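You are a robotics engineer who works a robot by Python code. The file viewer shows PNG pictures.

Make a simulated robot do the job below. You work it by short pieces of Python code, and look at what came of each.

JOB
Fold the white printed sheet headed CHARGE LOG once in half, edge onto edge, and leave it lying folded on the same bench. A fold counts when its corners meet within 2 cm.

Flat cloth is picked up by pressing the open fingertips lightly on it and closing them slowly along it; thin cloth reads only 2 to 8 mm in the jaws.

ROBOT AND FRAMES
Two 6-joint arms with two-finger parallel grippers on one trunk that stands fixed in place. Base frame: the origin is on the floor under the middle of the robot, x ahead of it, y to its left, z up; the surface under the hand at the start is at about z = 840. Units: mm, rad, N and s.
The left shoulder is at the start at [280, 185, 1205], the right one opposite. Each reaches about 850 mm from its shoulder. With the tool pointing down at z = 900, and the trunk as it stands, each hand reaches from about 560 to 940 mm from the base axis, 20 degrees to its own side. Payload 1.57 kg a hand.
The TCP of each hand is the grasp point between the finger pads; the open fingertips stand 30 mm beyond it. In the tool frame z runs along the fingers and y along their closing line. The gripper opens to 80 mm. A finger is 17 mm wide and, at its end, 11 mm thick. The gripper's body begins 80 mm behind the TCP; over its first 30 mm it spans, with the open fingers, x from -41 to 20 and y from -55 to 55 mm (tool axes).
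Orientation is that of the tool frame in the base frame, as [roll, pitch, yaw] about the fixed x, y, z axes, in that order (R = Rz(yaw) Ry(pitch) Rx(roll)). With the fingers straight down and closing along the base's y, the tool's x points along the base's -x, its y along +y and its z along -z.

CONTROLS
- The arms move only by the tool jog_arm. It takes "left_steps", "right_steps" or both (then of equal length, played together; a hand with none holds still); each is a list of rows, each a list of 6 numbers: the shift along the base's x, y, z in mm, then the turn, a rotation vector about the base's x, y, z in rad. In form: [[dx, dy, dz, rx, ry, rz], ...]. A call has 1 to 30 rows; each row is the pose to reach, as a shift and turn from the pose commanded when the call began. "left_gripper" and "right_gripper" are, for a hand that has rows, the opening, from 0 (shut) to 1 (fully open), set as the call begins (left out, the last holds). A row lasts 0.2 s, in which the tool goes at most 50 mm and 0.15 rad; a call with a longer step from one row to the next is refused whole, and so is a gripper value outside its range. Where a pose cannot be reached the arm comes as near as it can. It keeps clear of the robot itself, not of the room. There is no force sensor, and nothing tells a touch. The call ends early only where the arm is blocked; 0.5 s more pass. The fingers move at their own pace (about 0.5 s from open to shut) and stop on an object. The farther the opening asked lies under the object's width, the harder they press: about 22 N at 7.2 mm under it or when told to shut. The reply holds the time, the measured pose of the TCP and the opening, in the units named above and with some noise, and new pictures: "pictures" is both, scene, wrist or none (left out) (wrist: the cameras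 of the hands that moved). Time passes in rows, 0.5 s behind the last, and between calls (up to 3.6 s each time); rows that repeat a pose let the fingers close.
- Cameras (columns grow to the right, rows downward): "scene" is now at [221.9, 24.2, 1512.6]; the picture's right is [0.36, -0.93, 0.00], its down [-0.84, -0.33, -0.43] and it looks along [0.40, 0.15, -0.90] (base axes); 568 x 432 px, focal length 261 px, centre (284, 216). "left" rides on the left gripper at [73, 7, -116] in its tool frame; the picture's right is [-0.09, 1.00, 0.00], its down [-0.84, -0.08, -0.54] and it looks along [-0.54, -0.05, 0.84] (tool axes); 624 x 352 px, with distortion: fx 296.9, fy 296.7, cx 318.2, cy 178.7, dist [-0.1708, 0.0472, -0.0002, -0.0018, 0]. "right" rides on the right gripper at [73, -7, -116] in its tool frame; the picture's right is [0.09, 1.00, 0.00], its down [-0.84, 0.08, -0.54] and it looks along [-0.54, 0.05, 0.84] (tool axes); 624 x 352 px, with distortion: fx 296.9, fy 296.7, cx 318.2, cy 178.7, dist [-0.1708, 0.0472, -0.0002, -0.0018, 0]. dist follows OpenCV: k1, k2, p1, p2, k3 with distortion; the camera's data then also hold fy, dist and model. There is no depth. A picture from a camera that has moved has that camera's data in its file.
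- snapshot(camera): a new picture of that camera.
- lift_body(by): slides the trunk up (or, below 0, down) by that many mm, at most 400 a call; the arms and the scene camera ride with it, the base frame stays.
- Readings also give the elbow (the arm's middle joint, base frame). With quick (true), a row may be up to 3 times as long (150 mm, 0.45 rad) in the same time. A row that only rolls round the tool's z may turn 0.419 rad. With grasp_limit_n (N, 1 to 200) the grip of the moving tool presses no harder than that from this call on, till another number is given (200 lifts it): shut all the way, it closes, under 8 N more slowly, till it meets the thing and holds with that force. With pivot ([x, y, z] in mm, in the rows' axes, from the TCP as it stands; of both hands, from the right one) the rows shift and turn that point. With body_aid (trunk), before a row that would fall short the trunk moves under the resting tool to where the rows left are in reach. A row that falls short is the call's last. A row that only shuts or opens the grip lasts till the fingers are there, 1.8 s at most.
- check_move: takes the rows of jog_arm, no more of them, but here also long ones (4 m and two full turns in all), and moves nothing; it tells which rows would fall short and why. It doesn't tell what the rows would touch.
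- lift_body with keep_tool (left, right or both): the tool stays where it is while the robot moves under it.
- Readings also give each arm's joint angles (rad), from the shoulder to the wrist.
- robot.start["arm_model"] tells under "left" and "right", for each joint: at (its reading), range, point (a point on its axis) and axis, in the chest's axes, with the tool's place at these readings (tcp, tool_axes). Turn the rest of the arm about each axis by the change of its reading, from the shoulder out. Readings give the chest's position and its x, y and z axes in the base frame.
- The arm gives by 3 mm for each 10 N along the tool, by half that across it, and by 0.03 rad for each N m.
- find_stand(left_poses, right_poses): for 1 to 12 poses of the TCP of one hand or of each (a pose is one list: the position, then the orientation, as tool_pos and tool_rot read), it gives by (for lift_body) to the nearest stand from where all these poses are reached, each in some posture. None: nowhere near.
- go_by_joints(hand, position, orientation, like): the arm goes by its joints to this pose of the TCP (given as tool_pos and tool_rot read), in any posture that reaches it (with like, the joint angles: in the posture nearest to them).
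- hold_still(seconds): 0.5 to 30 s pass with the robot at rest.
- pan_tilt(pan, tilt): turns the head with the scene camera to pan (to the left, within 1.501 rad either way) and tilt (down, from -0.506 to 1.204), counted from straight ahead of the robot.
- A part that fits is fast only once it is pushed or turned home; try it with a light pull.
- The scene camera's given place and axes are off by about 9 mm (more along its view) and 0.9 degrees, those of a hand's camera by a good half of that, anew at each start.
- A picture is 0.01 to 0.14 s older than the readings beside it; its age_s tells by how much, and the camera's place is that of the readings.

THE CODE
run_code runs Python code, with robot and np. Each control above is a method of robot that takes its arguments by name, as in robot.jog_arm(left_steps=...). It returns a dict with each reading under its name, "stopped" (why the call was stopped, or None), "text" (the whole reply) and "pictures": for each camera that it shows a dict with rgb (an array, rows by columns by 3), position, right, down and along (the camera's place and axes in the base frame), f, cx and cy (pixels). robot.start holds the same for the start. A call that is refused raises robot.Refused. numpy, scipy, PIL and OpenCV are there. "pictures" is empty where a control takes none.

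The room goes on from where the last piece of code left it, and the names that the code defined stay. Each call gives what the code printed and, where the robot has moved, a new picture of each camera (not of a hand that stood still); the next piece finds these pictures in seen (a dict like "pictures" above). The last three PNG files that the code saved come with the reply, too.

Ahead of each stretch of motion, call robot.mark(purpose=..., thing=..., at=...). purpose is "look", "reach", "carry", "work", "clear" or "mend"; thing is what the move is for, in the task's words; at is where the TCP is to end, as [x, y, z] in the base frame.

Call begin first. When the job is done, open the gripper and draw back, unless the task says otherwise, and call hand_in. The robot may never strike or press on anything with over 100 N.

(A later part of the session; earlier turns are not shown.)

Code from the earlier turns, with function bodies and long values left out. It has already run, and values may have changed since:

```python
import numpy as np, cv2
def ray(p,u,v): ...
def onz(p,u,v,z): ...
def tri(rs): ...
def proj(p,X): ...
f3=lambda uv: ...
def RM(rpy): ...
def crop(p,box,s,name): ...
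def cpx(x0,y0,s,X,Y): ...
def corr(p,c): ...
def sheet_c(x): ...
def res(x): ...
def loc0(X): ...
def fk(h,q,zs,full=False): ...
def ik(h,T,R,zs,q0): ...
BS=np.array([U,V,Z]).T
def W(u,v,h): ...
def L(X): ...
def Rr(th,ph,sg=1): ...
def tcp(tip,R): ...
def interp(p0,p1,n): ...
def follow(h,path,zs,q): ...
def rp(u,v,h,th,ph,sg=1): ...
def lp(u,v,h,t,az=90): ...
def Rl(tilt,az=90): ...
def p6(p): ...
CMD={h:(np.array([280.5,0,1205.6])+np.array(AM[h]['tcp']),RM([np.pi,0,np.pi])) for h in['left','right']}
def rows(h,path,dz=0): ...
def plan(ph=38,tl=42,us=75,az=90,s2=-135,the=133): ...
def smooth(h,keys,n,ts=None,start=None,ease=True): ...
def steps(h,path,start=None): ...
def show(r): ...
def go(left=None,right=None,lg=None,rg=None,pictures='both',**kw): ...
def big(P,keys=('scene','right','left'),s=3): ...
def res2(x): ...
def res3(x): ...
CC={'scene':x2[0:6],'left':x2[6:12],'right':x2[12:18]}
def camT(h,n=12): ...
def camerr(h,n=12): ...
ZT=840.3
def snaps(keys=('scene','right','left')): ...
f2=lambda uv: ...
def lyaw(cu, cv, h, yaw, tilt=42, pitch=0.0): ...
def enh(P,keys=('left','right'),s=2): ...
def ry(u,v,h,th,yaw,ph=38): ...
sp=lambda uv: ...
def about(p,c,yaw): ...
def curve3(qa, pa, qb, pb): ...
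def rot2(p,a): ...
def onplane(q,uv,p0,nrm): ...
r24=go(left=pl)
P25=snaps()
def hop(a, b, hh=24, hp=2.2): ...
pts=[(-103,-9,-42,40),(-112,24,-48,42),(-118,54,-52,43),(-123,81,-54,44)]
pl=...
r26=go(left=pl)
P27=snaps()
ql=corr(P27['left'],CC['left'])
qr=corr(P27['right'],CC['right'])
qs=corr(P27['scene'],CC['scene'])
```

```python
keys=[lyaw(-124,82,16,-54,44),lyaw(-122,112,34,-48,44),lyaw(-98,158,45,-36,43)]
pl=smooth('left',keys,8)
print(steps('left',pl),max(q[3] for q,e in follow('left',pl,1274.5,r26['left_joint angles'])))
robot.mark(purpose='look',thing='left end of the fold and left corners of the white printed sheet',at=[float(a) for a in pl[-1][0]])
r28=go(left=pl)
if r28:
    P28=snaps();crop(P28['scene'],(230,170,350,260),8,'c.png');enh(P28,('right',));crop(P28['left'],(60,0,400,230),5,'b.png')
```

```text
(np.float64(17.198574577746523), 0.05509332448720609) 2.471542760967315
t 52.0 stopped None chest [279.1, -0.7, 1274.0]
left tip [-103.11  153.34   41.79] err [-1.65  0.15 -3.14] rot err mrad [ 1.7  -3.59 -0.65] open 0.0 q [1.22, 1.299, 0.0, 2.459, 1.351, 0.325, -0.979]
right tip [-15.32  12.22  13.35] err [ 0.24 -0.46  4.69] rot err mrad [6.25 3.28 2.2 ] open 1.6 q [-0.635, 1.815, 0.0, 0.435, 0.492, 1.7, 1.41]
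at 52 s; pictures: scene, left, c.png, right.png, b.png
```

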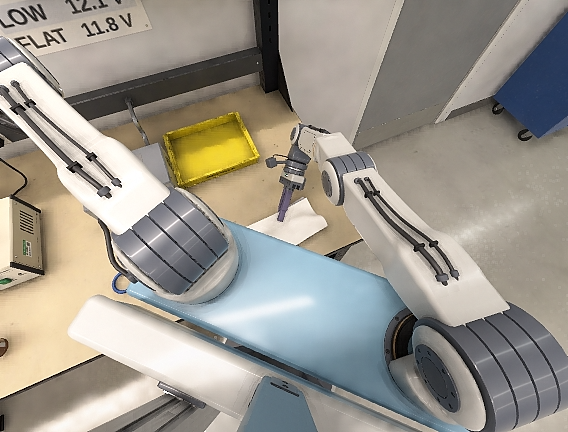

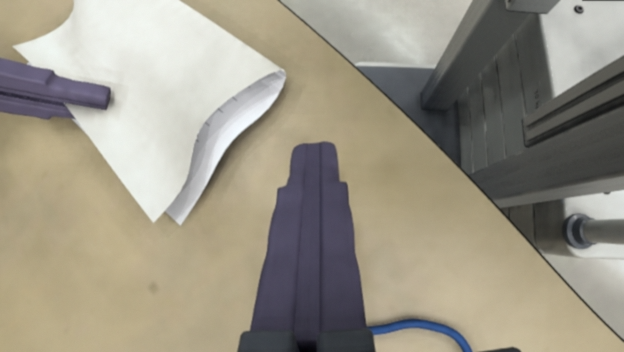

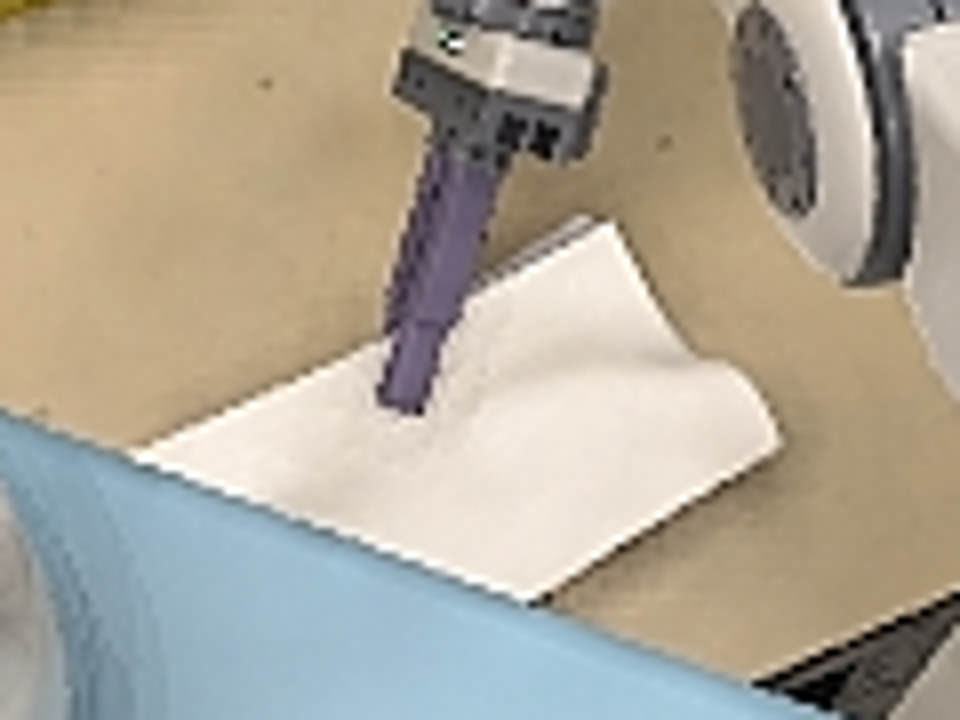

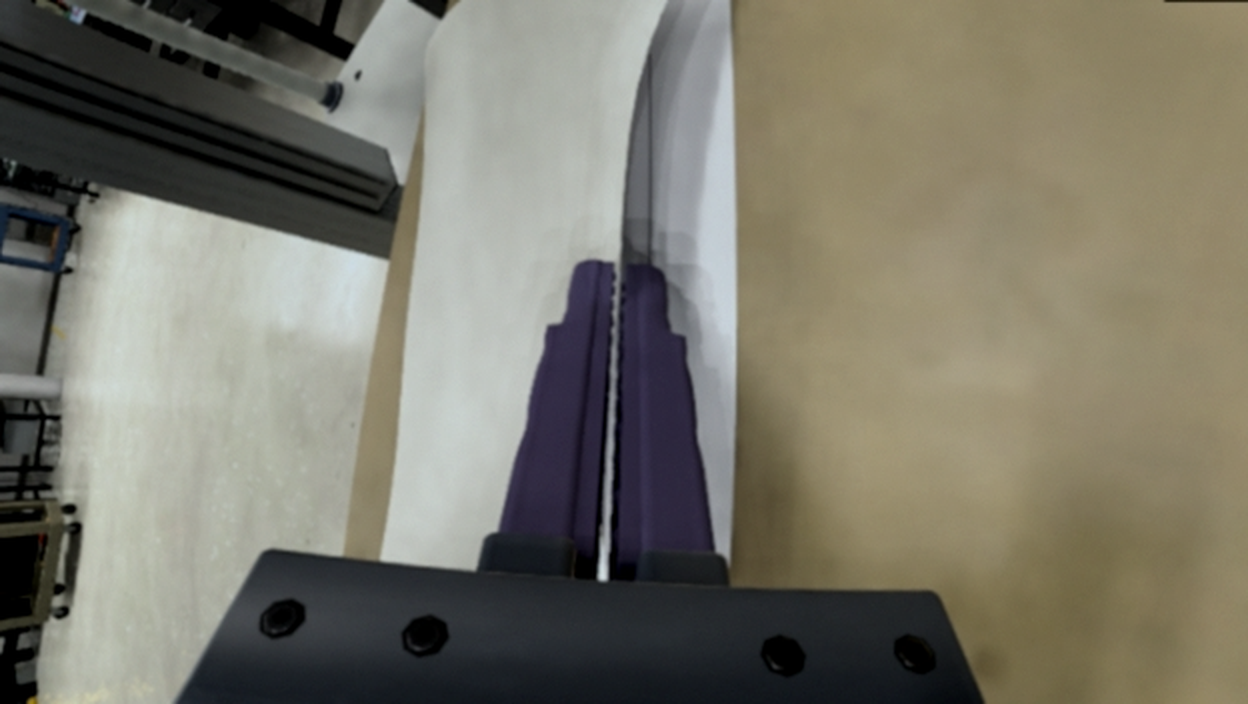

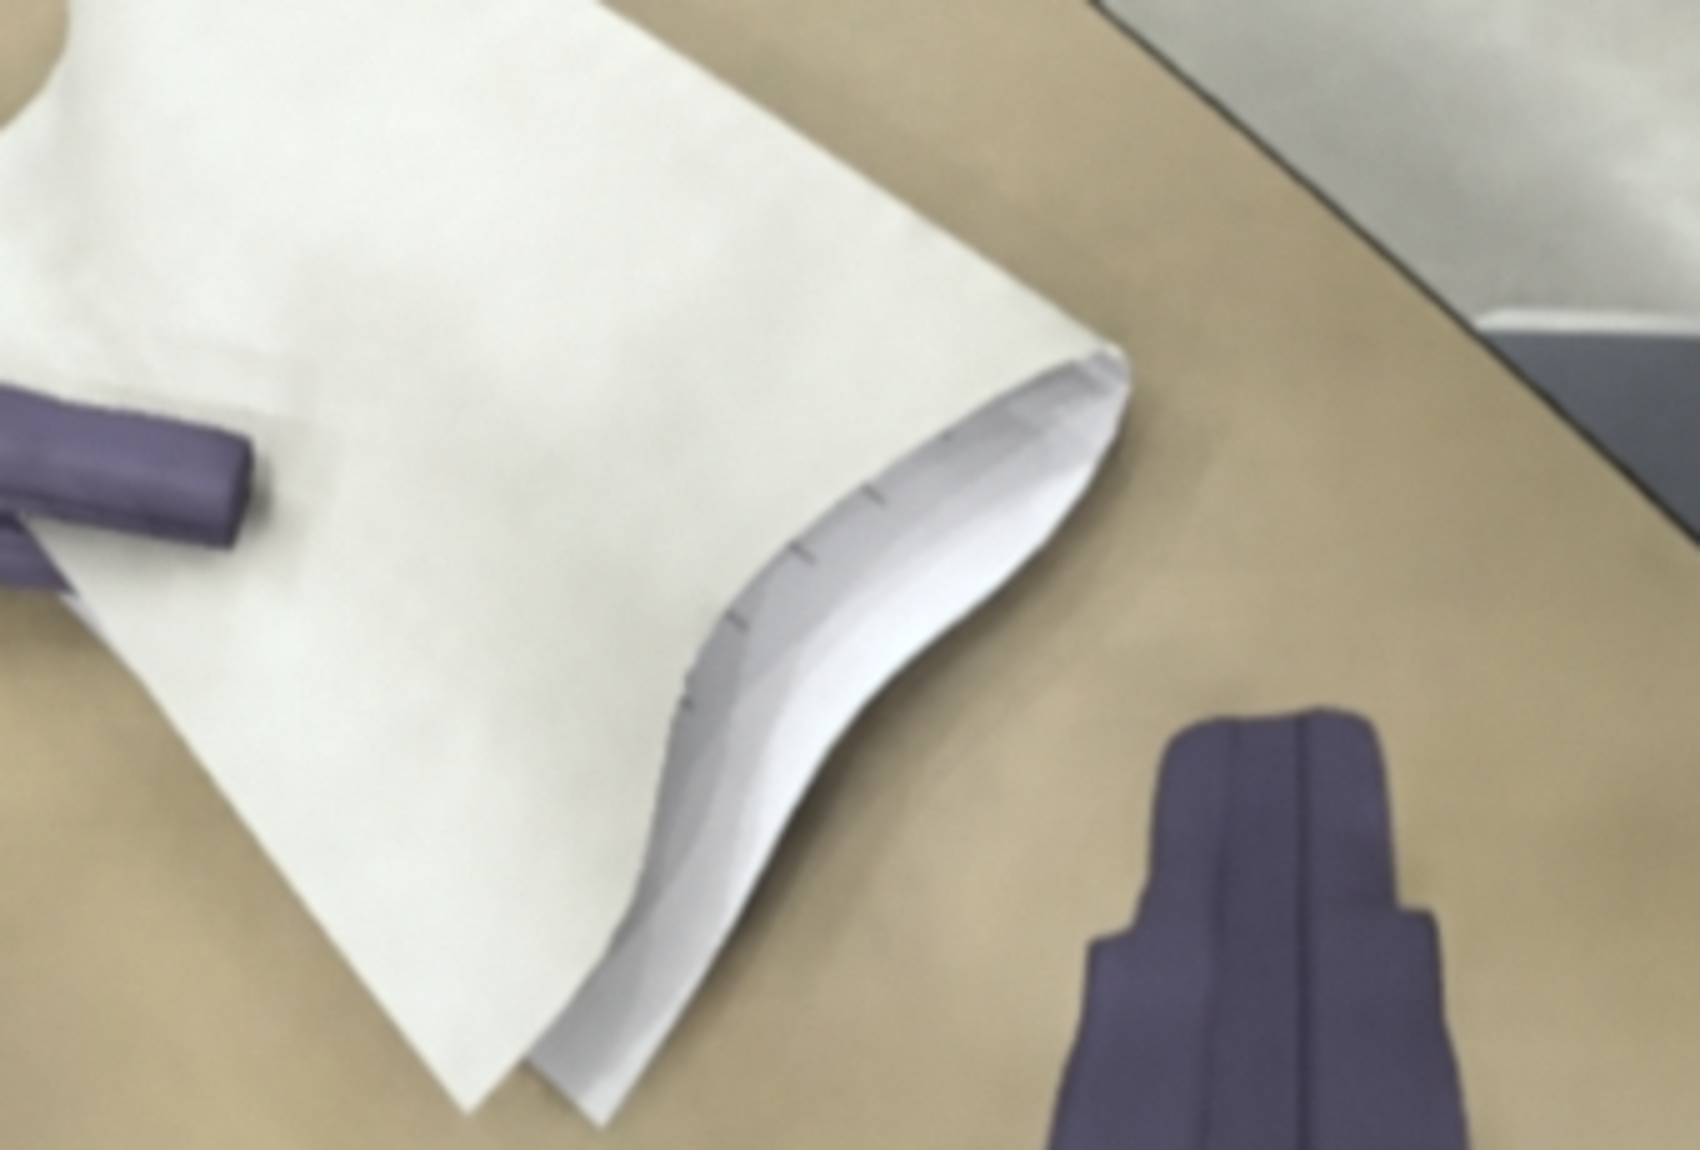

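```python
P29=snaps()
ql=corr(P29['left'],CC['left']);qr=corr(P29['right'],CC['right']);qs=corr(P29['scene'],CC['scene'])
lc=lambda uv:cpx(60,0,5,*uv)
print('A',[L(onz(ql,*lc((603,1128)),ZT+h)) for h in(0,4,8)])
print('D',[L(onz(ql,*lc((467,1113)),ZT+h)) for h in(10,20,30)])
X,e=tri([ray(ql,*lc((467,1113))),ray(qs,*sp((122,452)))]);print('D',L(X),e)
X,e=tri([ray(ql,14,46),ray(qs,*sp((610,222)))]);print('C',L(X),e)
a=np.radians(11);vp=BS@np.array([-np.sin(a),np.cos(a),0]);A0=onz(ql,*lc((603,1128)),ZT+2)
bot=np.array([L(onplane(ql,lc(uv),A0,vp)) for uv in[(603,1128),(700,985),(790,825),(850,725),(920,655),(1000,585),(1070,505),(1120,420),(1130,375)]])
top=np.array([L(onplane(ql,lc(uv),A0-vp*3,vp)) for uv in[(467,1113),(545,1030),(615,940),(648,840),(670,730),(705,635),(790,540),(900,462),(1020,388),(1100,350),(1130,375)]])
print(bot.round(),np.linalg.norm(np.diff(bot,axis=0),axis=1).sum());print(top.round(),np.linalg.norm(np.diff(top,axis=0),axis=1).sum())
for uv in [(603,3),(850,165),(1115,348)]: print('fold',[L(onz(ql,*lc(uv),ZT+h)) for h in(0,10,20,30)])
for uv in [(428,50),(420,170),(405,330),(395,480),(382,555)]: print('fold R',uv,[L(onz(qr,*f2(uv),ZT+h)) for h in(10,20,30,40)])
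for uv in [(730,3),(735,170),(737,350),(731,552)]: print('far edge R',uv,[L(onz(qr,*f2(uv),ZT+h)) for h in(0,5)])
for n,uv in [('foldR',(782,440)),('looptop',(725,365)),('fold',(660,520)),('fold',(530,600))]:
    print(n,[L(onz(qs,*sp(uv),ZT+h)) for h in (0,10,20,35)])
```

```text
A [array([ -6.22, 119.03,   0.  ]), array([ -7.96, 120.54,   4.  ]), array([ -9.7 , 122.04,   8.  ])]
D [array([  4.1 , 108.37,  10.  ]), array([ -1.05, 112.92,  20.  ]), array([ -6.21, 117.47,  30.  ])]
D [ -3.23 115.37  25.43] [0.6, 0.6]
C [ 22.35 -95.99  18.76] [0.1, 0.1]
[[  -7.  120.    2.]
 [ -31.  115.    6.]
 [ -56.  110.   15.]
 [ -70.  108.   20.]
 [ -82.  105.   17.]
 [ -96.  102.   13.]
 [-110.  100.   12.]
 [-122.   98.   18.]
 [-125.   97.   24.]] 128.7546491485867
[[  -6.  117.   29.]
 [ -19.  114.   26.]
 [ -32.  112.   26.]
 [ -45.  109.   35.]
 [ -58.  107.   46.]
 [ -68.  105.   53.]
 [ -81.  102.   52.]
 [ -95.  100.   46.]
 [-112.   96.   37.]
 [-124.   94.   28.]
 [-127.   94.   18.]] 146.4816265205832
fold [array([-110.17,  -38.  ,    0.  ]), array([-109.07,  -26.02,   10.  ]), array([-107.97,  -14.05,   20.  ]), array([-106.87,   -2.07,   30.  ])]
fold [array([-121.68,   23.17,    0.  ]), array([-119.98,   31.94,   10.  ]), array([-118.28,   40.72,   20.  ]), array([-116.57,   49.49,   30.  ])]
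fold [array([-131.61,   78.48,    0.  ]), array([-129.39,   84.36,   10.  ]), array([-127.17,   90.24,   20.  ]), array([-124.95,   96.11,   30.  ])]
fold R (428, 50) [array([-162.02,  115.87,   10.  ]), array([-142.64,  106.32,   20.  ]), array([-123.27,   96.77,   30.  ]), array([-103.9 ,   87.22,   40.  ])]
fold R (420, 170) [array([-142.57,   55.25,   10.  ]), array([-124.69,   50.35,   20.  ]), array([-106.8 ,   45.44,   30.  ]), array([-88.92,  40.54,  40.  ])]
fold R (405, 330) [array([-127.42,  -13.32,   10.  ]), array([-110.7 ,  -12.97,   20.  ]), array([-93.97, -12.61,  30.  ]), array([-77.25, -12.26,  40.  ])]
fold R (395, 480) [array([-115.1 ,  -72.52,   10.  ]), array([-99.32, -67.63,  20.  ]), array([-83.54, -62.74,  30.  ]), array([-67.76, -57.85,  40.  ])]
fold R (382, 555) [array([-116.07, -104.38,   10.  ]), array([-100.22,  -97.05,   20.  ]), array([-84.36, -89.72,  30.  ]), array([-68.51, -82.39,  40.  ])]
far edge R (730, 3) [array([ -6.46, 106.38,   0.  ]), array([ -3.  , 102.28,   5.  ])]
far edge R (735, 170) [array([ 5.6 , 50.22,  0.  ]), array([ 8.63, 48.12,  5.  ])]
far edge R (737, 350) [array([16.38, -0.13,  0.  ]), array([19.03, -0.44,  5.  ])]
far edge R (731, 552) [array([ 26.27, -52.14,   0.  ]), array([ 28.56, -50.6 ,   5.  ])]
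foldR [array([ -82.07, -124.3 ,    0.  ]), array([ -85.3 , -120.93,   10.  ]), array([ -88.53, -117.56,   20.  ]), array([ -93.37, -112.5 ,   35.  ])]
looptop [array([ -44.67, -117.58,    0.  ]), array([ -48.4, -114.3,   10. ]), array([ -52.14, -111.02,   20.  ]), array([ -57.73, -106.1 ,   35.  ])]
fold [array([-94.53, -66.34,   0.  ]), array([-97.6 , -63.74,  10.  ]), array([-100.66,  -61.15,   20.  ]), array([-105.26,  -57.26,   35.  ])]
fold [array([-105.44,   -7.62,    0.  ]), array([-108.36,   -5.82,   10.  ]), array([-111.28,   -4.01,   20.  ]), array([-115.65,   -1.3 ,   35.  ])]
at 52 s; pictures: none, as the robot has not moved
```

```python
keys=[lyaw(-95,135,68,-46,44),lyaw(-88,70,70,-46,43),lyaw(-84,5,60,-34,41),lyaw(-82,-40,46,-24,38),lyaw(-88,-43,24,-23,38),lyaw(-94,-44,11,-23,38),lyaw(-96,-44,1.8,-23,38)]
pl=smooth('left',keys,18);pl+=[pl[-1]]
for (T,R),(q,e) in zip(pl,follow('left',pl,1274.5,r28['left_joint angles'])): print(L(T+30*R[:,2]),np.round(q,2),round(e,1))
def boxpts(p):
    T,R=p;g=[[x_,y_,z_] for x_ in np.linspace(-41,20,5) for y_ in np.linspace(-55,55,9) for z_ in(-80,-110,-145)]
    g+=[[x_,y_,z_] for x_ in(-9,9) for y_ in(-18,18) for z_ in np.linspace(-80,30,12)]
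    g+=[[73+x_,y_,-125+z_] for x_ in(-25,25) for y_ in(-28,28) for z_ in(-25,25)]
    return T+np.array(g)@R.T
from scipy.spatial.distance import cdist
gap=lambda a,b:cdist(boxpts(a),boxpts(b)).min()
print('hand gap',min(gap(p,CMD['right']) for p in pl),steps('left',pl))
robot.mark(purpose='work',thing='crease the fold of the white printed sheet right of its middle',at=[float(a) for a in pl[-1][0]])
if min(gap(p,CMD['right']) for p in pl)>18:
  r30=go(left=pl)
  if r30:
    P30=snaps();crop(P30['scene'],(230,170,350,260),8,'c.png');enh(P30)
```

```text
[-101.9   152.42   50.62] [ 1.18  1.27  0.    2.46  1.24  0.33 -0.87] 0.0
[-101.88  149.28   57.07] [ 1.13  1.24  0.    2.47  1.18  0.35 -0.81] 0.0
[-101.25  143.07   63.22] [ 1.06  1.22  0.    2.47  1.15  0.37 -0.76] 0.0
[-99.84 133.79  67.45] [ 0.99  1.2   0.    2.48  1.18  0.39 -0.75] 0.0
[-97.48 118.09  68.93] [ 0.91  1.2   0.    2.48  1.28  0.43 -0.79] 0.0
[-94.46  90.9   69.78] [ 0.77  1.19  0.    2.49  1.45  0.49 -0.83] 0.0
[-92.29  65.45  70.  ] [ 0.64  1.18  0.    2.49  1.56  0.56 -0.83] 0.0
[-91.1   47.48  69.01] [ 0.56  1.18  0.    2.49  1.65  0.6  -0.83] 0.0
[-89.87  31.46  66.73] [ 0.5   1.19  0.    2.5   1.77  0.66 -0.85] 0.0
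[-88.65  16.7   63.7 ] [ 0.44  1.2   0.    2.51  1.89  0.72 -0.87] 0.0
[-87.53   2.41  60.51] [ 0.38  1.22  0.    2.51  2.    0.78 -0.88] 0.0
[-85.74 -12.68  57.63] [ 0.3   1.22  0.    2.52  2.1   0.84 -0.85] 0.0
[-83.33 -27.61  54.62] [ 0.22  1.22  0.    2.52  2.2   0.9  -0.81] 0.0
[-82.57 -39.29  50.68] [ 0.15  1.23  0.    2.51  2.28  0.94 -0.76] 0.0
[-84.78 -45.86  45.31] [ 0.1   1.25  0.    2.51  2.33  0.98 -0.74] 0.0
[-88.73 -47.97  29.49] [ 0.07  1.31  0.    2.48  2.37  1.01 -0.75] 0.0
[-94.98 -49.4   14.51] [ 0.05  1.37  0.    2.44  2.4   1.04 -0.75] 0.0
[-98.34 -49.52   1.8 ] [ 0.03  1.41  0.    2.41  2.41  1.06 -0.76] 0.0
[-98.34 -49.52   1.8 ] [ 0.03  1.41  0.    2.41  2.41  1.06 -0.76] 0.0
hand gap 28.21281690848871 (np.float64(27.476179735856288), 0.06629376212873653)
t 56.1 stopped None chest [278.8, -0.7, 1274.4]
left tip [-96.49 -49.46   5.95] err [1.75 0.24 4.06] rot err mrad [-6.73 -3.62  1.38] open 0.0 q [0.042, 1.4, 0.0, 2.419, 2.4, 1.058, -0.759]
right tip [-15.31  12.11  13.24] err [ 0.17 -0.53  4.69] rot err mrad [ 3.89 -0.56  1.83] open 1.6 q [-0.635, 1.817, 0.0, 0.433, 0.492, 1.7, 1.41]
at 56 s; pictures: scene, left, c.png, left.png, right.png
```

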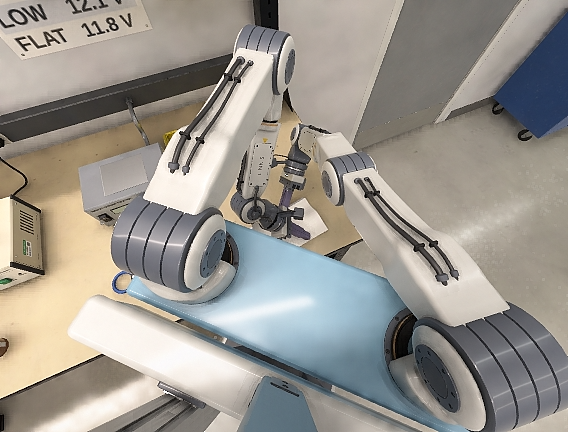

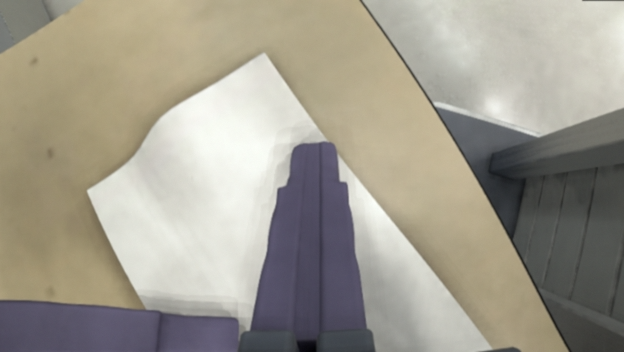

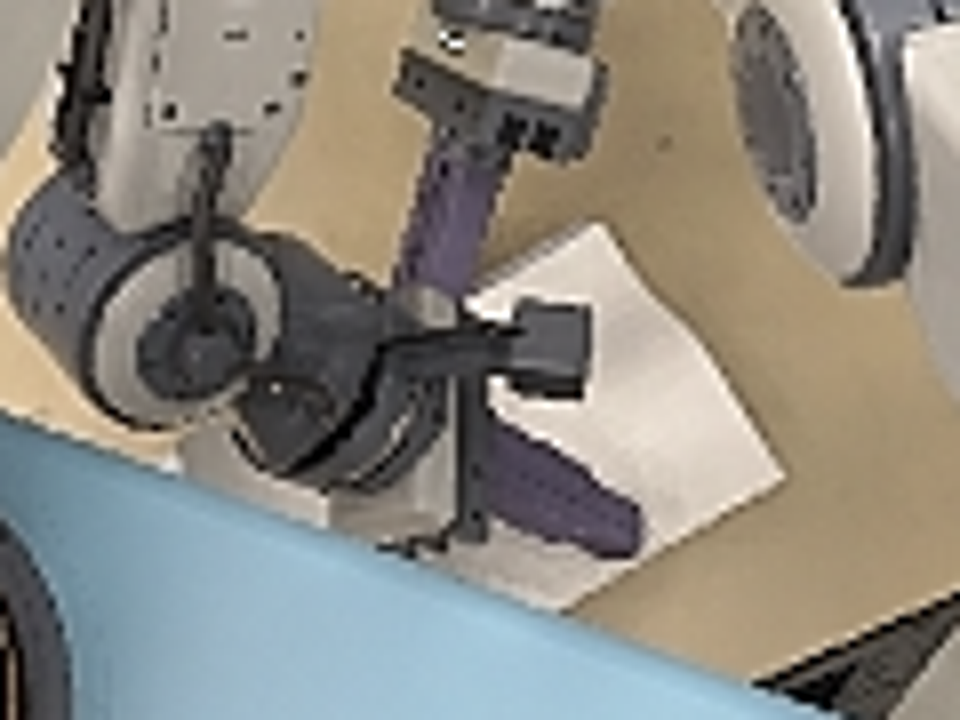

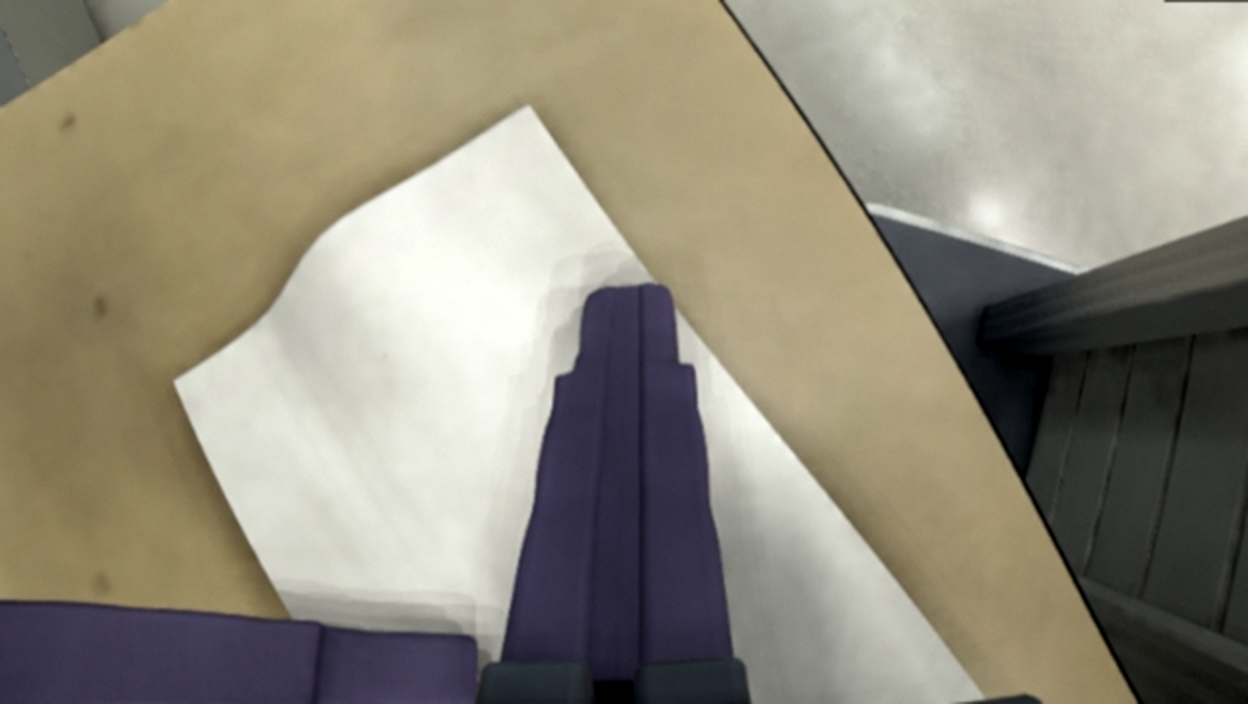

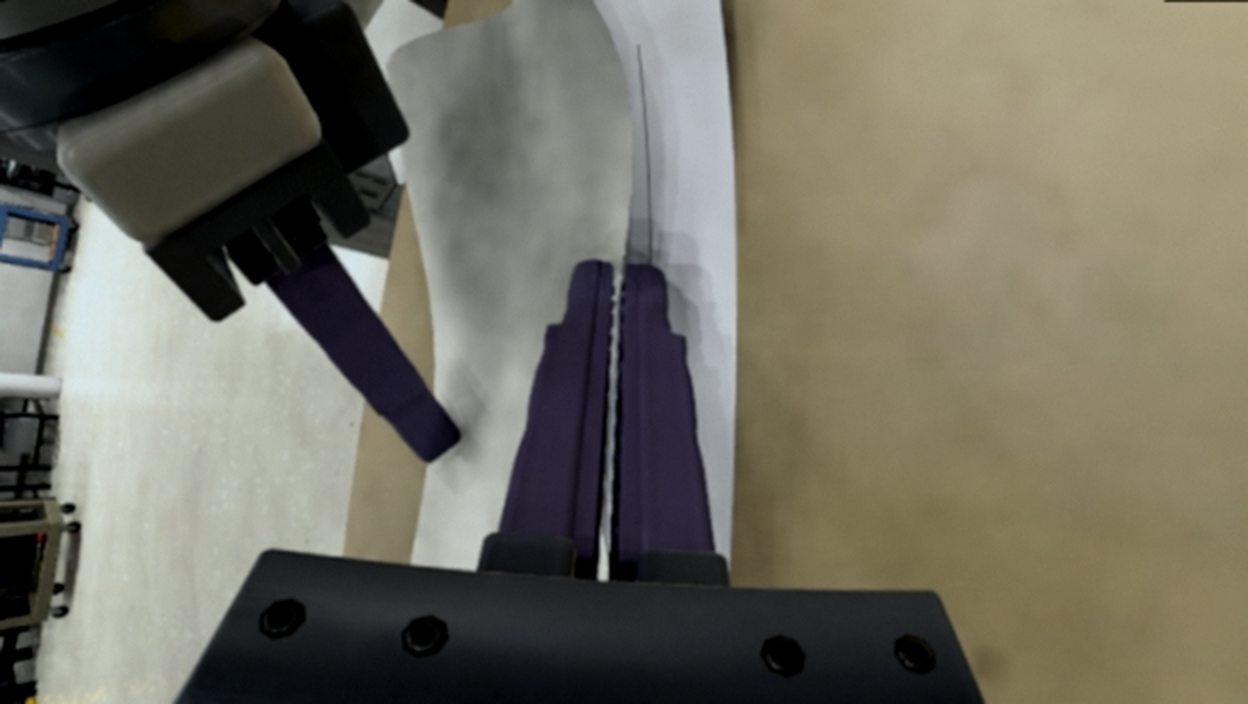

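```python
p1=[ry(-15.5,12.5,14,129.5,7.5),ry(-15,12,20,128.5,7)]
p2=smooth('right',[ry(-12,10,21,127,6),ry(6,-2,21,120,3),ry(28,-16,26,114,0),ry(55,-30,60,108,-2)],11,start=p1[-1])
for (T,R),(q,e) in zip(p1+p2,follow('right',p1+p2,1274.5,r30['right_joint angles'])): print(L(T+30*R[:,2]),np.round(q,2),round(e,1),round(gap((T,R),CMD['left'])))
print(robot.check_move(right_steps=rows('right',p1+p2))['text'])
```

```text
[-15.5  12.5  14. ] [-0.63  1.76  0.    0.55  0.49  1.64  1.39] 0.0 25
[-15.  12.  20.] [-0.63  1.7   0.    0.66  0.5   1.58  1.36] 0.0 21
[-12.15  10.09  20.99] [-0.62  1.66  0.    0.72  0.51  1.53  1.33] 0.0 21
[-7.59  7.12 21.11] [-0.61  1.63  0.    0.77  0.52  1.48  1.3 ] 0.0 24
[-1.55  3.09 20.94] [-0.6   1.61  0.    0.82  0.53  1.43  1.27] 0.0 28
[ 5.63 -1.75 20.98] [-0.58  1.58  0.    0.86  0.55  1.39  1.23] 0.0 32
[14.02 -7.26 21.99] [-0.57  1.56  0.    0.89  0.57  1.34  1.2 ] 0.0 37
[ 23.14 -13.01  24.22] [-0.55  1.54  0.    0.92  0.58  1.31  1.17] 0.0 42
[ 31.47 -18.07  27.91] [-0.54  1.52  0.    0.93  0.6   1.28  1.15] 0.0 47
[ 39.05 -22.29  34.92] [-0.53  1.49  0.    0.96  0.61  1.26  1.13] 0.0 52
[ 45.71 -25.69  43.86] [-0.52  1.47  0.    0.98  0.62  1.24  1.12] 0.0 55
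[ 51.11 -28.26  52.77] [-0.52  1.44  0.    1.    0.62  1.24  1.11] 0.0 59
[ 55. -30.  60.] [-0.52  1.42  0.    1.01  0.63  1.23  1.1 ] 0.0 62
every row is in reach
at 56 s; pictures: scene
```

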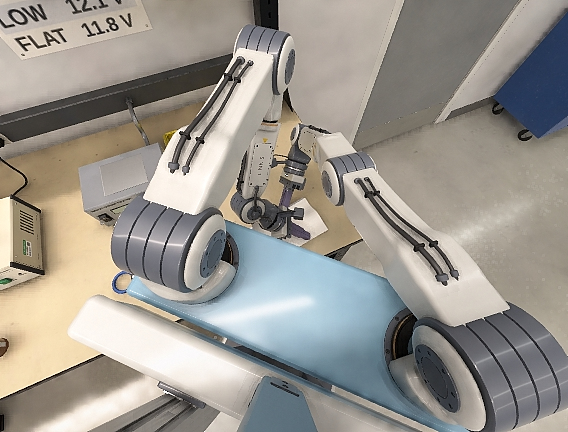

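```python
robot.mark(purpose='clear',thing='heading edge of the white printed sheet',at=[float(a) for a in p2[-1][0]])
r31=go(right=p1,pictures=None)
r32=go(right=[p1[-1]]+p2,rg=16/80)
if r32:
    P32=snaps();crop(P32['scene'],(230,170,350,260),8,'c.png');enh(P32)
```

```text
t 57.2 stopped None chest [279.1, -0.7, 1273.9]
left tip [-96.46 -49.33   5.95] err [1.74 0.38 4.06] rot err mrad [-6.73 -3.63  3.38] open 0.0 q [0.042, 1.4, 0.0, 2.421, 2.402, 1.061, -0.761]
right tip [-16.54  11.24  19.82] err [-1.41 -0.55 -0.1 ] rot err mrad [-4.9   0.28  7.46] open 1.6 q [-0.63, 1.693, 0.0, 0.663, 0.492, 1.576, 1.353]
t 60.6 stopped None chest [279.1, -0.6, 1274.0]
left tip [-96.73 -49.4    5.97] err [1.53 0.3  4.06] rot err mrad [-7.04 -1.79  2.15] open 0.0 q [0.042, 1.4, 0.0, 2.421, 2.4, 1.061, -0.761]
right tip [ 53.71 -30.1   59.74] err [-1.37 -0.17 -0.28] rot err mrad [ 2.05 -1.83 -2.4 ] open 16.6 q [-0.513, 1.421, 0.0, 1.012, 0.628, 1.234, 1.1]
at 61 s; pictures: scene, right, c.png, left.png, right.png
```

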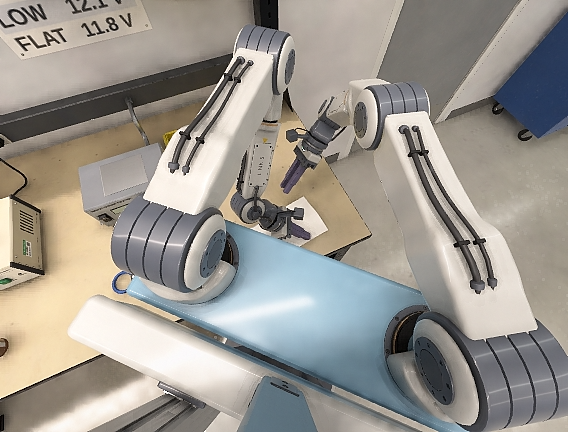

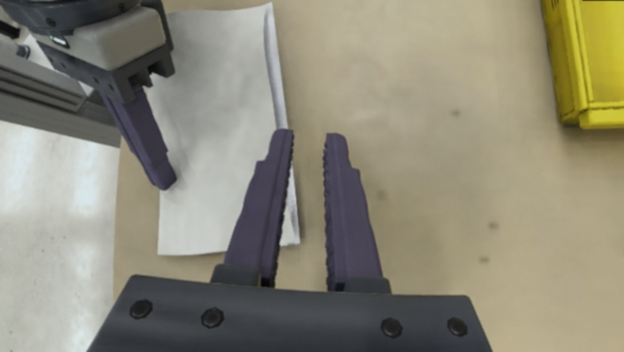

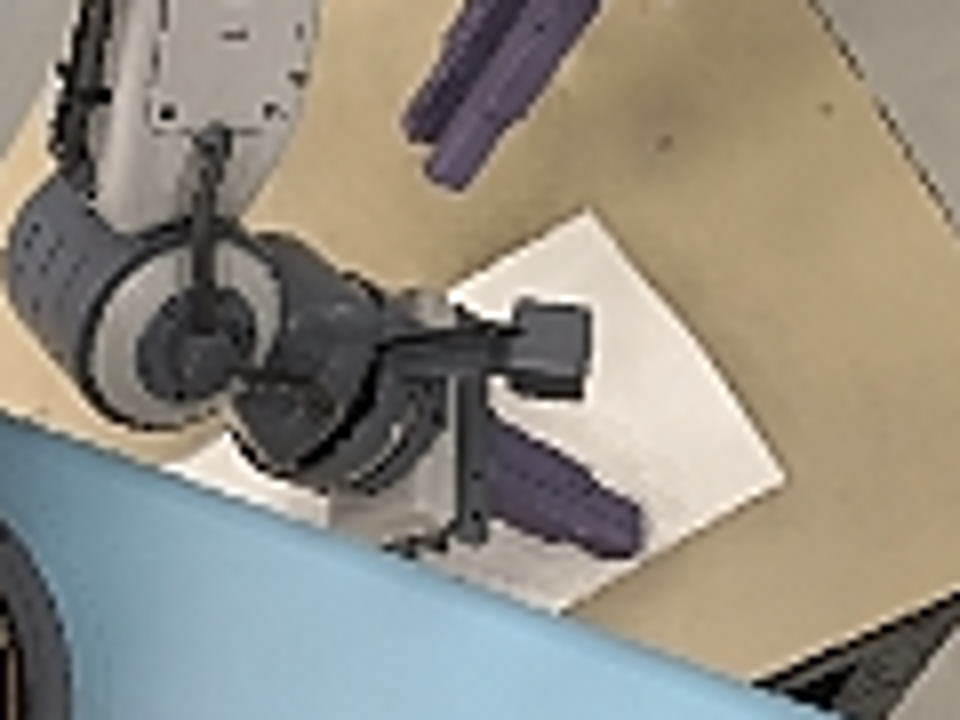

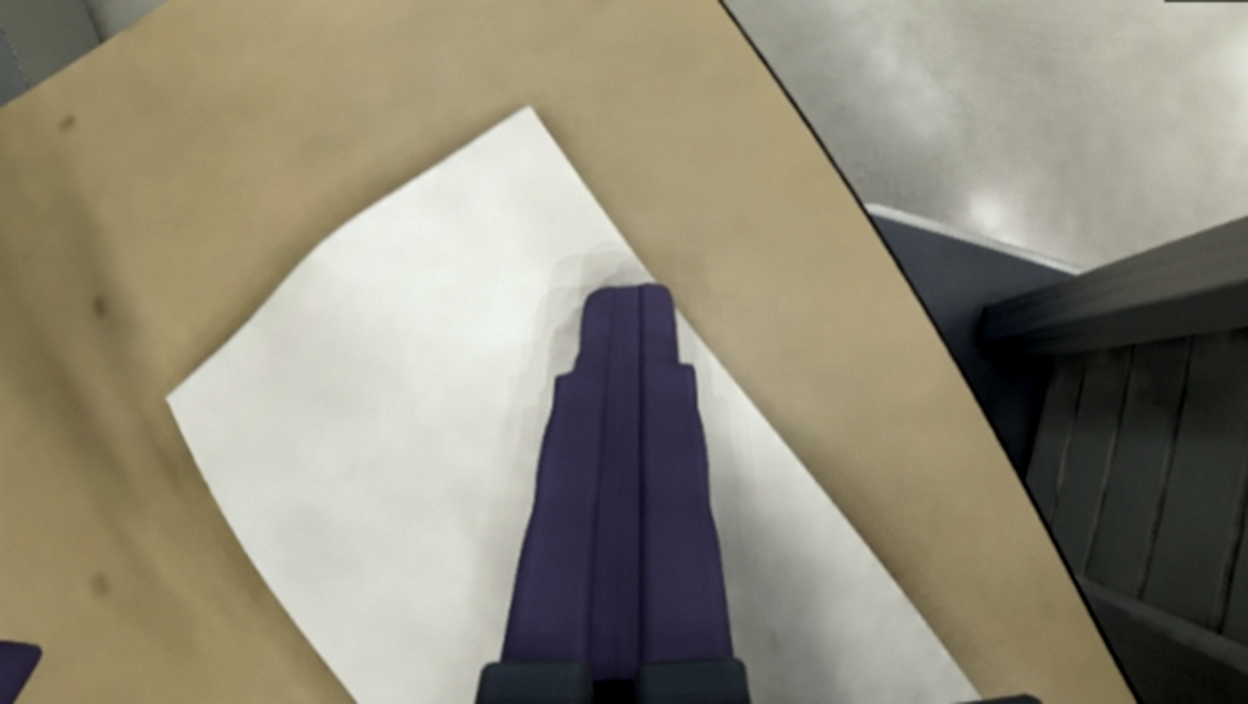

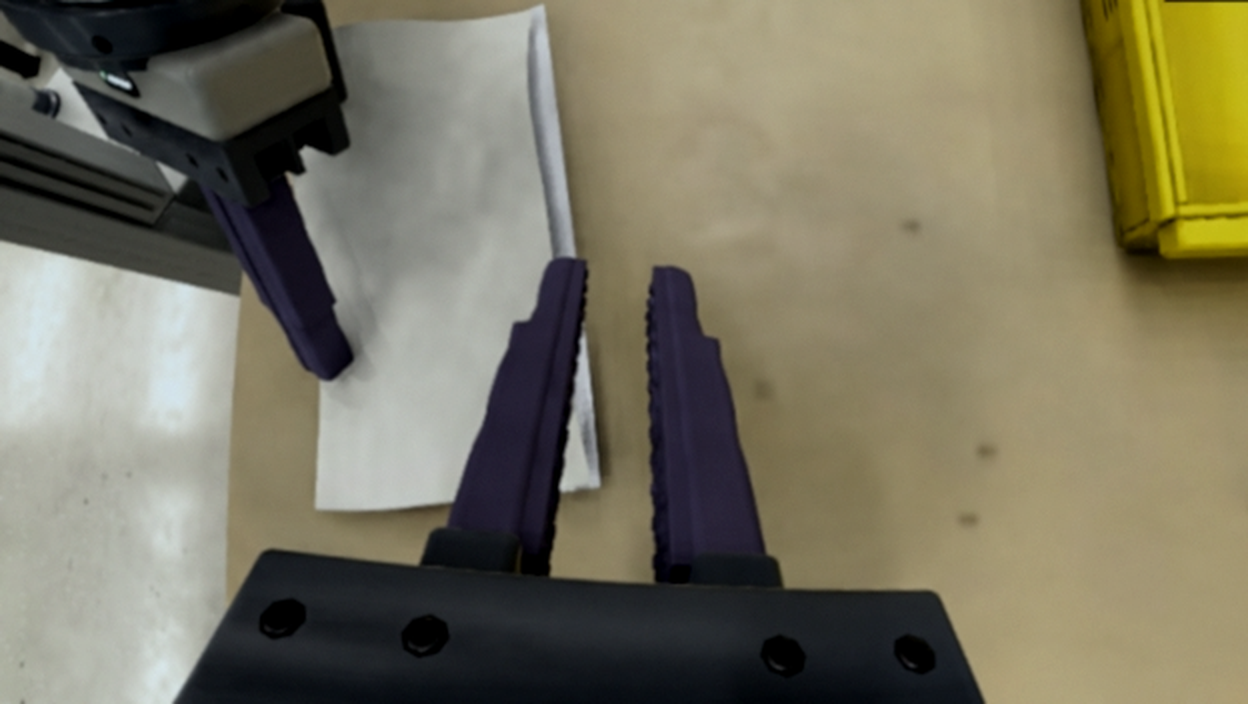

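```python
P33=snaps()
ql=corr(P33['left'],CC['left']);qr=corr(P33['right'],CC['right']);qs=corr(P33['scene'],CC['scene'])
X,e=tri([ray(ql,*f2((166,399))),ray(qs,*sp((588,208))),ray(qr,*f2((589,488)))]);print('C',L(X),e)
X,e=tri([ray(ql,*f2((529,105))),ray(qr,*f2((315,510)))]);print('foldR',L(X),e)
for n,uv in [('B',(601,488)),('A',(544,4)),('D',(533,12)),('far',(575,255))]: print(n,[L(onz(qr,*f2(uv),ZT+h)) for h in(0,5,10,20)])
for uv in [(529,105),(655,283),(800,460),(982,698)]: print('fold',[L(onz(ql,*f2(uv),ZT+h)) for h in(2,10,20)])
crop(P33['right'],(150,0,310,90),10,'a.png');crop(P33['right'],(150,180,310,270),10,'b.png')
```

```text
C [ 32.28 -92.52  13.8 ] [1.6, 1.6, 2.4]
foldR [ -99.42 -116.36    6.79] [0.7, 0.7]
B [array([ 31.34, -96.13,   0.  ]), array([ 32.92, -95.5 ,   5.  ]), array([ 34.49, -94.87,  10.  ]), array([ 37.65, -93.6 ,  20.  ])]
A [array([ -7.32, 117.13,   0.  ]), array([ -4.86, 112.88,   5.  ]), array([ -2.39, 108.62,  10.  ]), array([  2.53, 100.11,  20.  ])]
D [array([-12.5 , 113.66,   0.  ]), array([ -9.92, 109.48,   5.  ]), array([ -7.34, 105.31,  10.  ]), array([-2.17, 96.96, 20.  ])]
far [array([15.93, -4.65,  0.  ]), array([17.86, -6.12,  5.  ]), array([19.79, -7.58, 10.  ]), array([ 23.65, -10.51,  20.  ])]
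fold [array([ -99.25, -118.59,    2.  ]), array([ -99.12, -113.57,   10.  ]), array([ -98.94, -107.29,   20.  ])]
fold [array([-106.34,  -54.98,    2.  ]), array([-105.84,  -53.26,   10.  ]), array([-105.2 ,  -51.12,   20.  ])]
fold [array([-117.84,    3.46,    2.  ]), array([-116.73,    2.14,   10.  ]), array([-115.35,    0.5 ,   20.  ])]
fold [array([-132.37,   84.29,    2.  ]), array([-130.51,   78.78,   10.  ]), array([-128.18,   71.88,   20.  ])]
at 61 s; pictures: a.png, b.png
```

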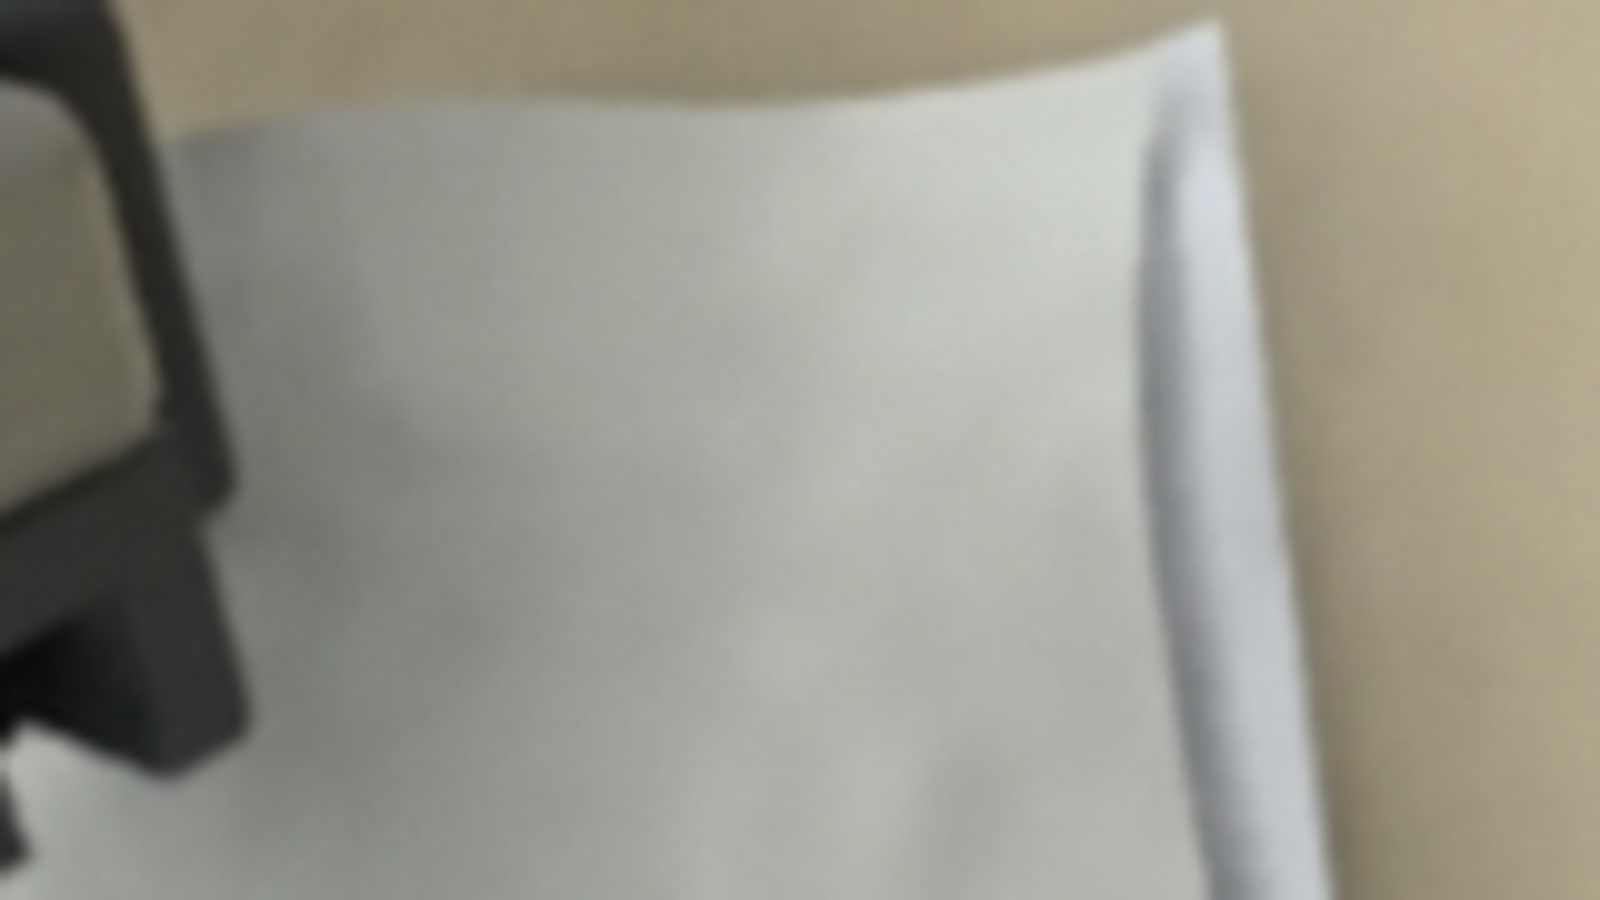

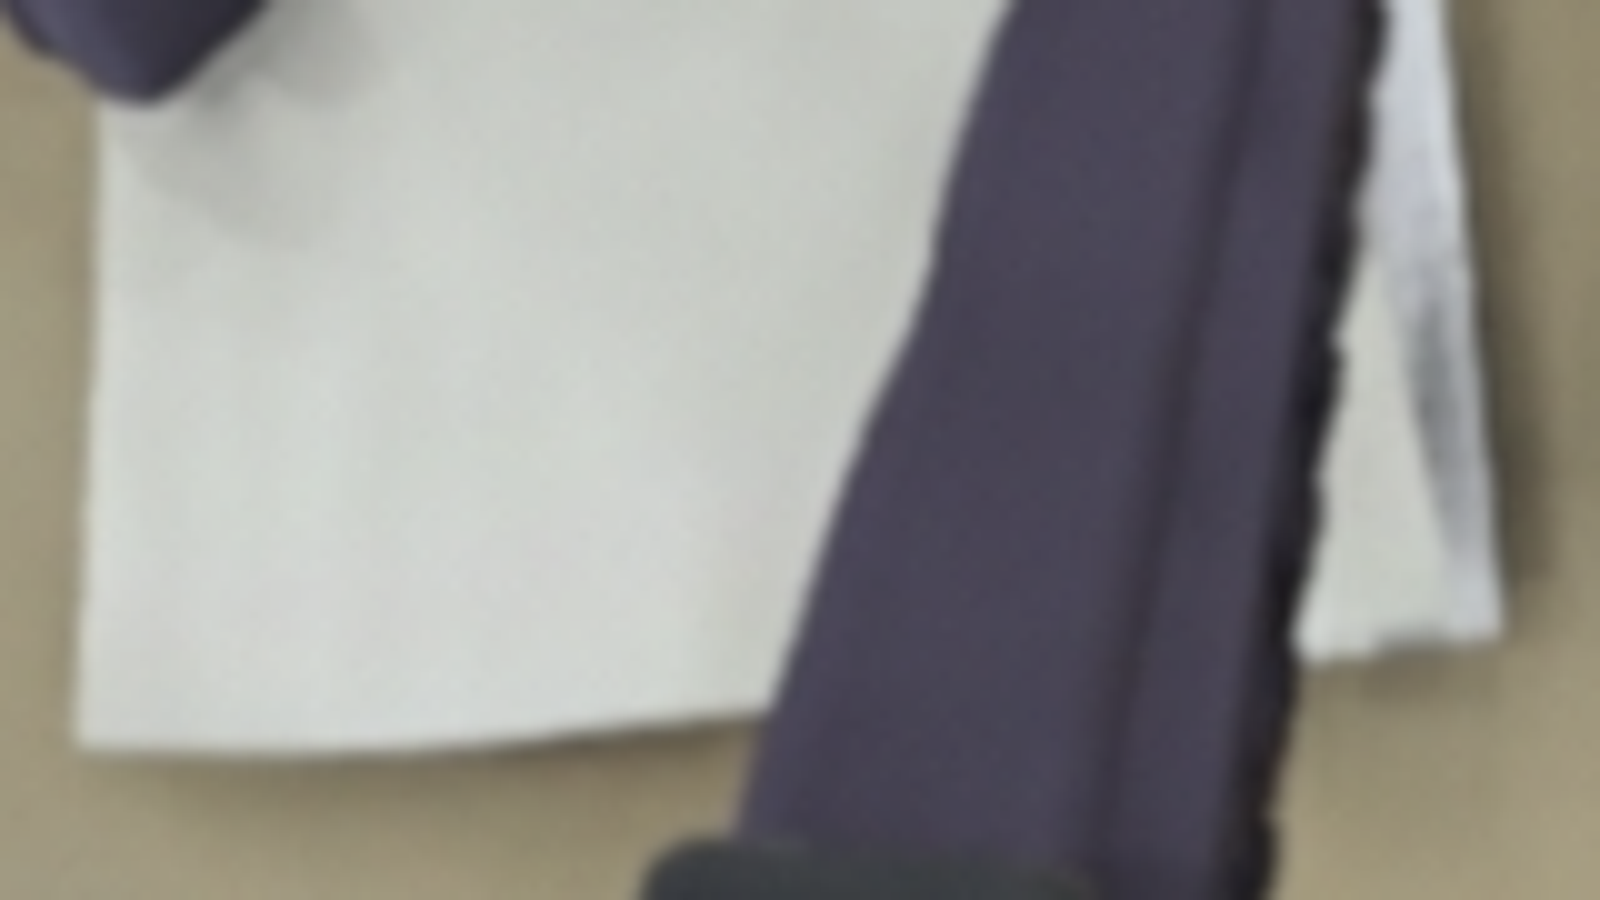

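```python
pl=hop((-96,-44,-23,38),(-88,-97,-28,38),24,1.8)
pl+=smooth('left',[lyaw(-88,-97,18,-28,38),lyaw(-92,-70,48,-32,39),lyaw(-98,-25,56,-40,41)],6,start=pl[-1])
print(steps('left',pl),min(gap(p,CMD['right']) for p in pl),np.max([q for q,e in follow('left',pl,1274.5,r32['left_joint angles'])],0))
robot.mark(purpose='work',thing='crease the fold of the white printed sheet at its right end',at=[float(a) for a in pl[5][0]])
r34=go(left=pl)
if r34:
    P34=snaps();crop(P34['scene'],(230,170,350,260),8,'c.png');enh(P34)
```

```text
(np.float64(27.10882217610092), 0.05081742285292129) 30.373735795076684 [ 0.18  1.38  0.    2.46  2.41  1.06 -0.54]
t 63.5 stopped None chest [280.4, 0.7, 1274.0]
left tip [-102.3   -30.66   53.47] err [-0.5  -1.01 -2.54] rot err mrad [-3.04 -2.96 -0.93] open 0.0 q [0.178, 1.21, 0.0, 2.454, 2.014, 0.808, -0.764]
right tip [ 53.85 -30.23  59.85] err [-1.23 -0.3  -0.18] rot err mrad [ 2.27 -1.05 -2.82] open 16.6 q [-0.513, 1.419, 0.0, 1.011, 0.627, 1.234, 1.101]
at 64 s; pictures: scene, left, c.png, left.png, right.png
```

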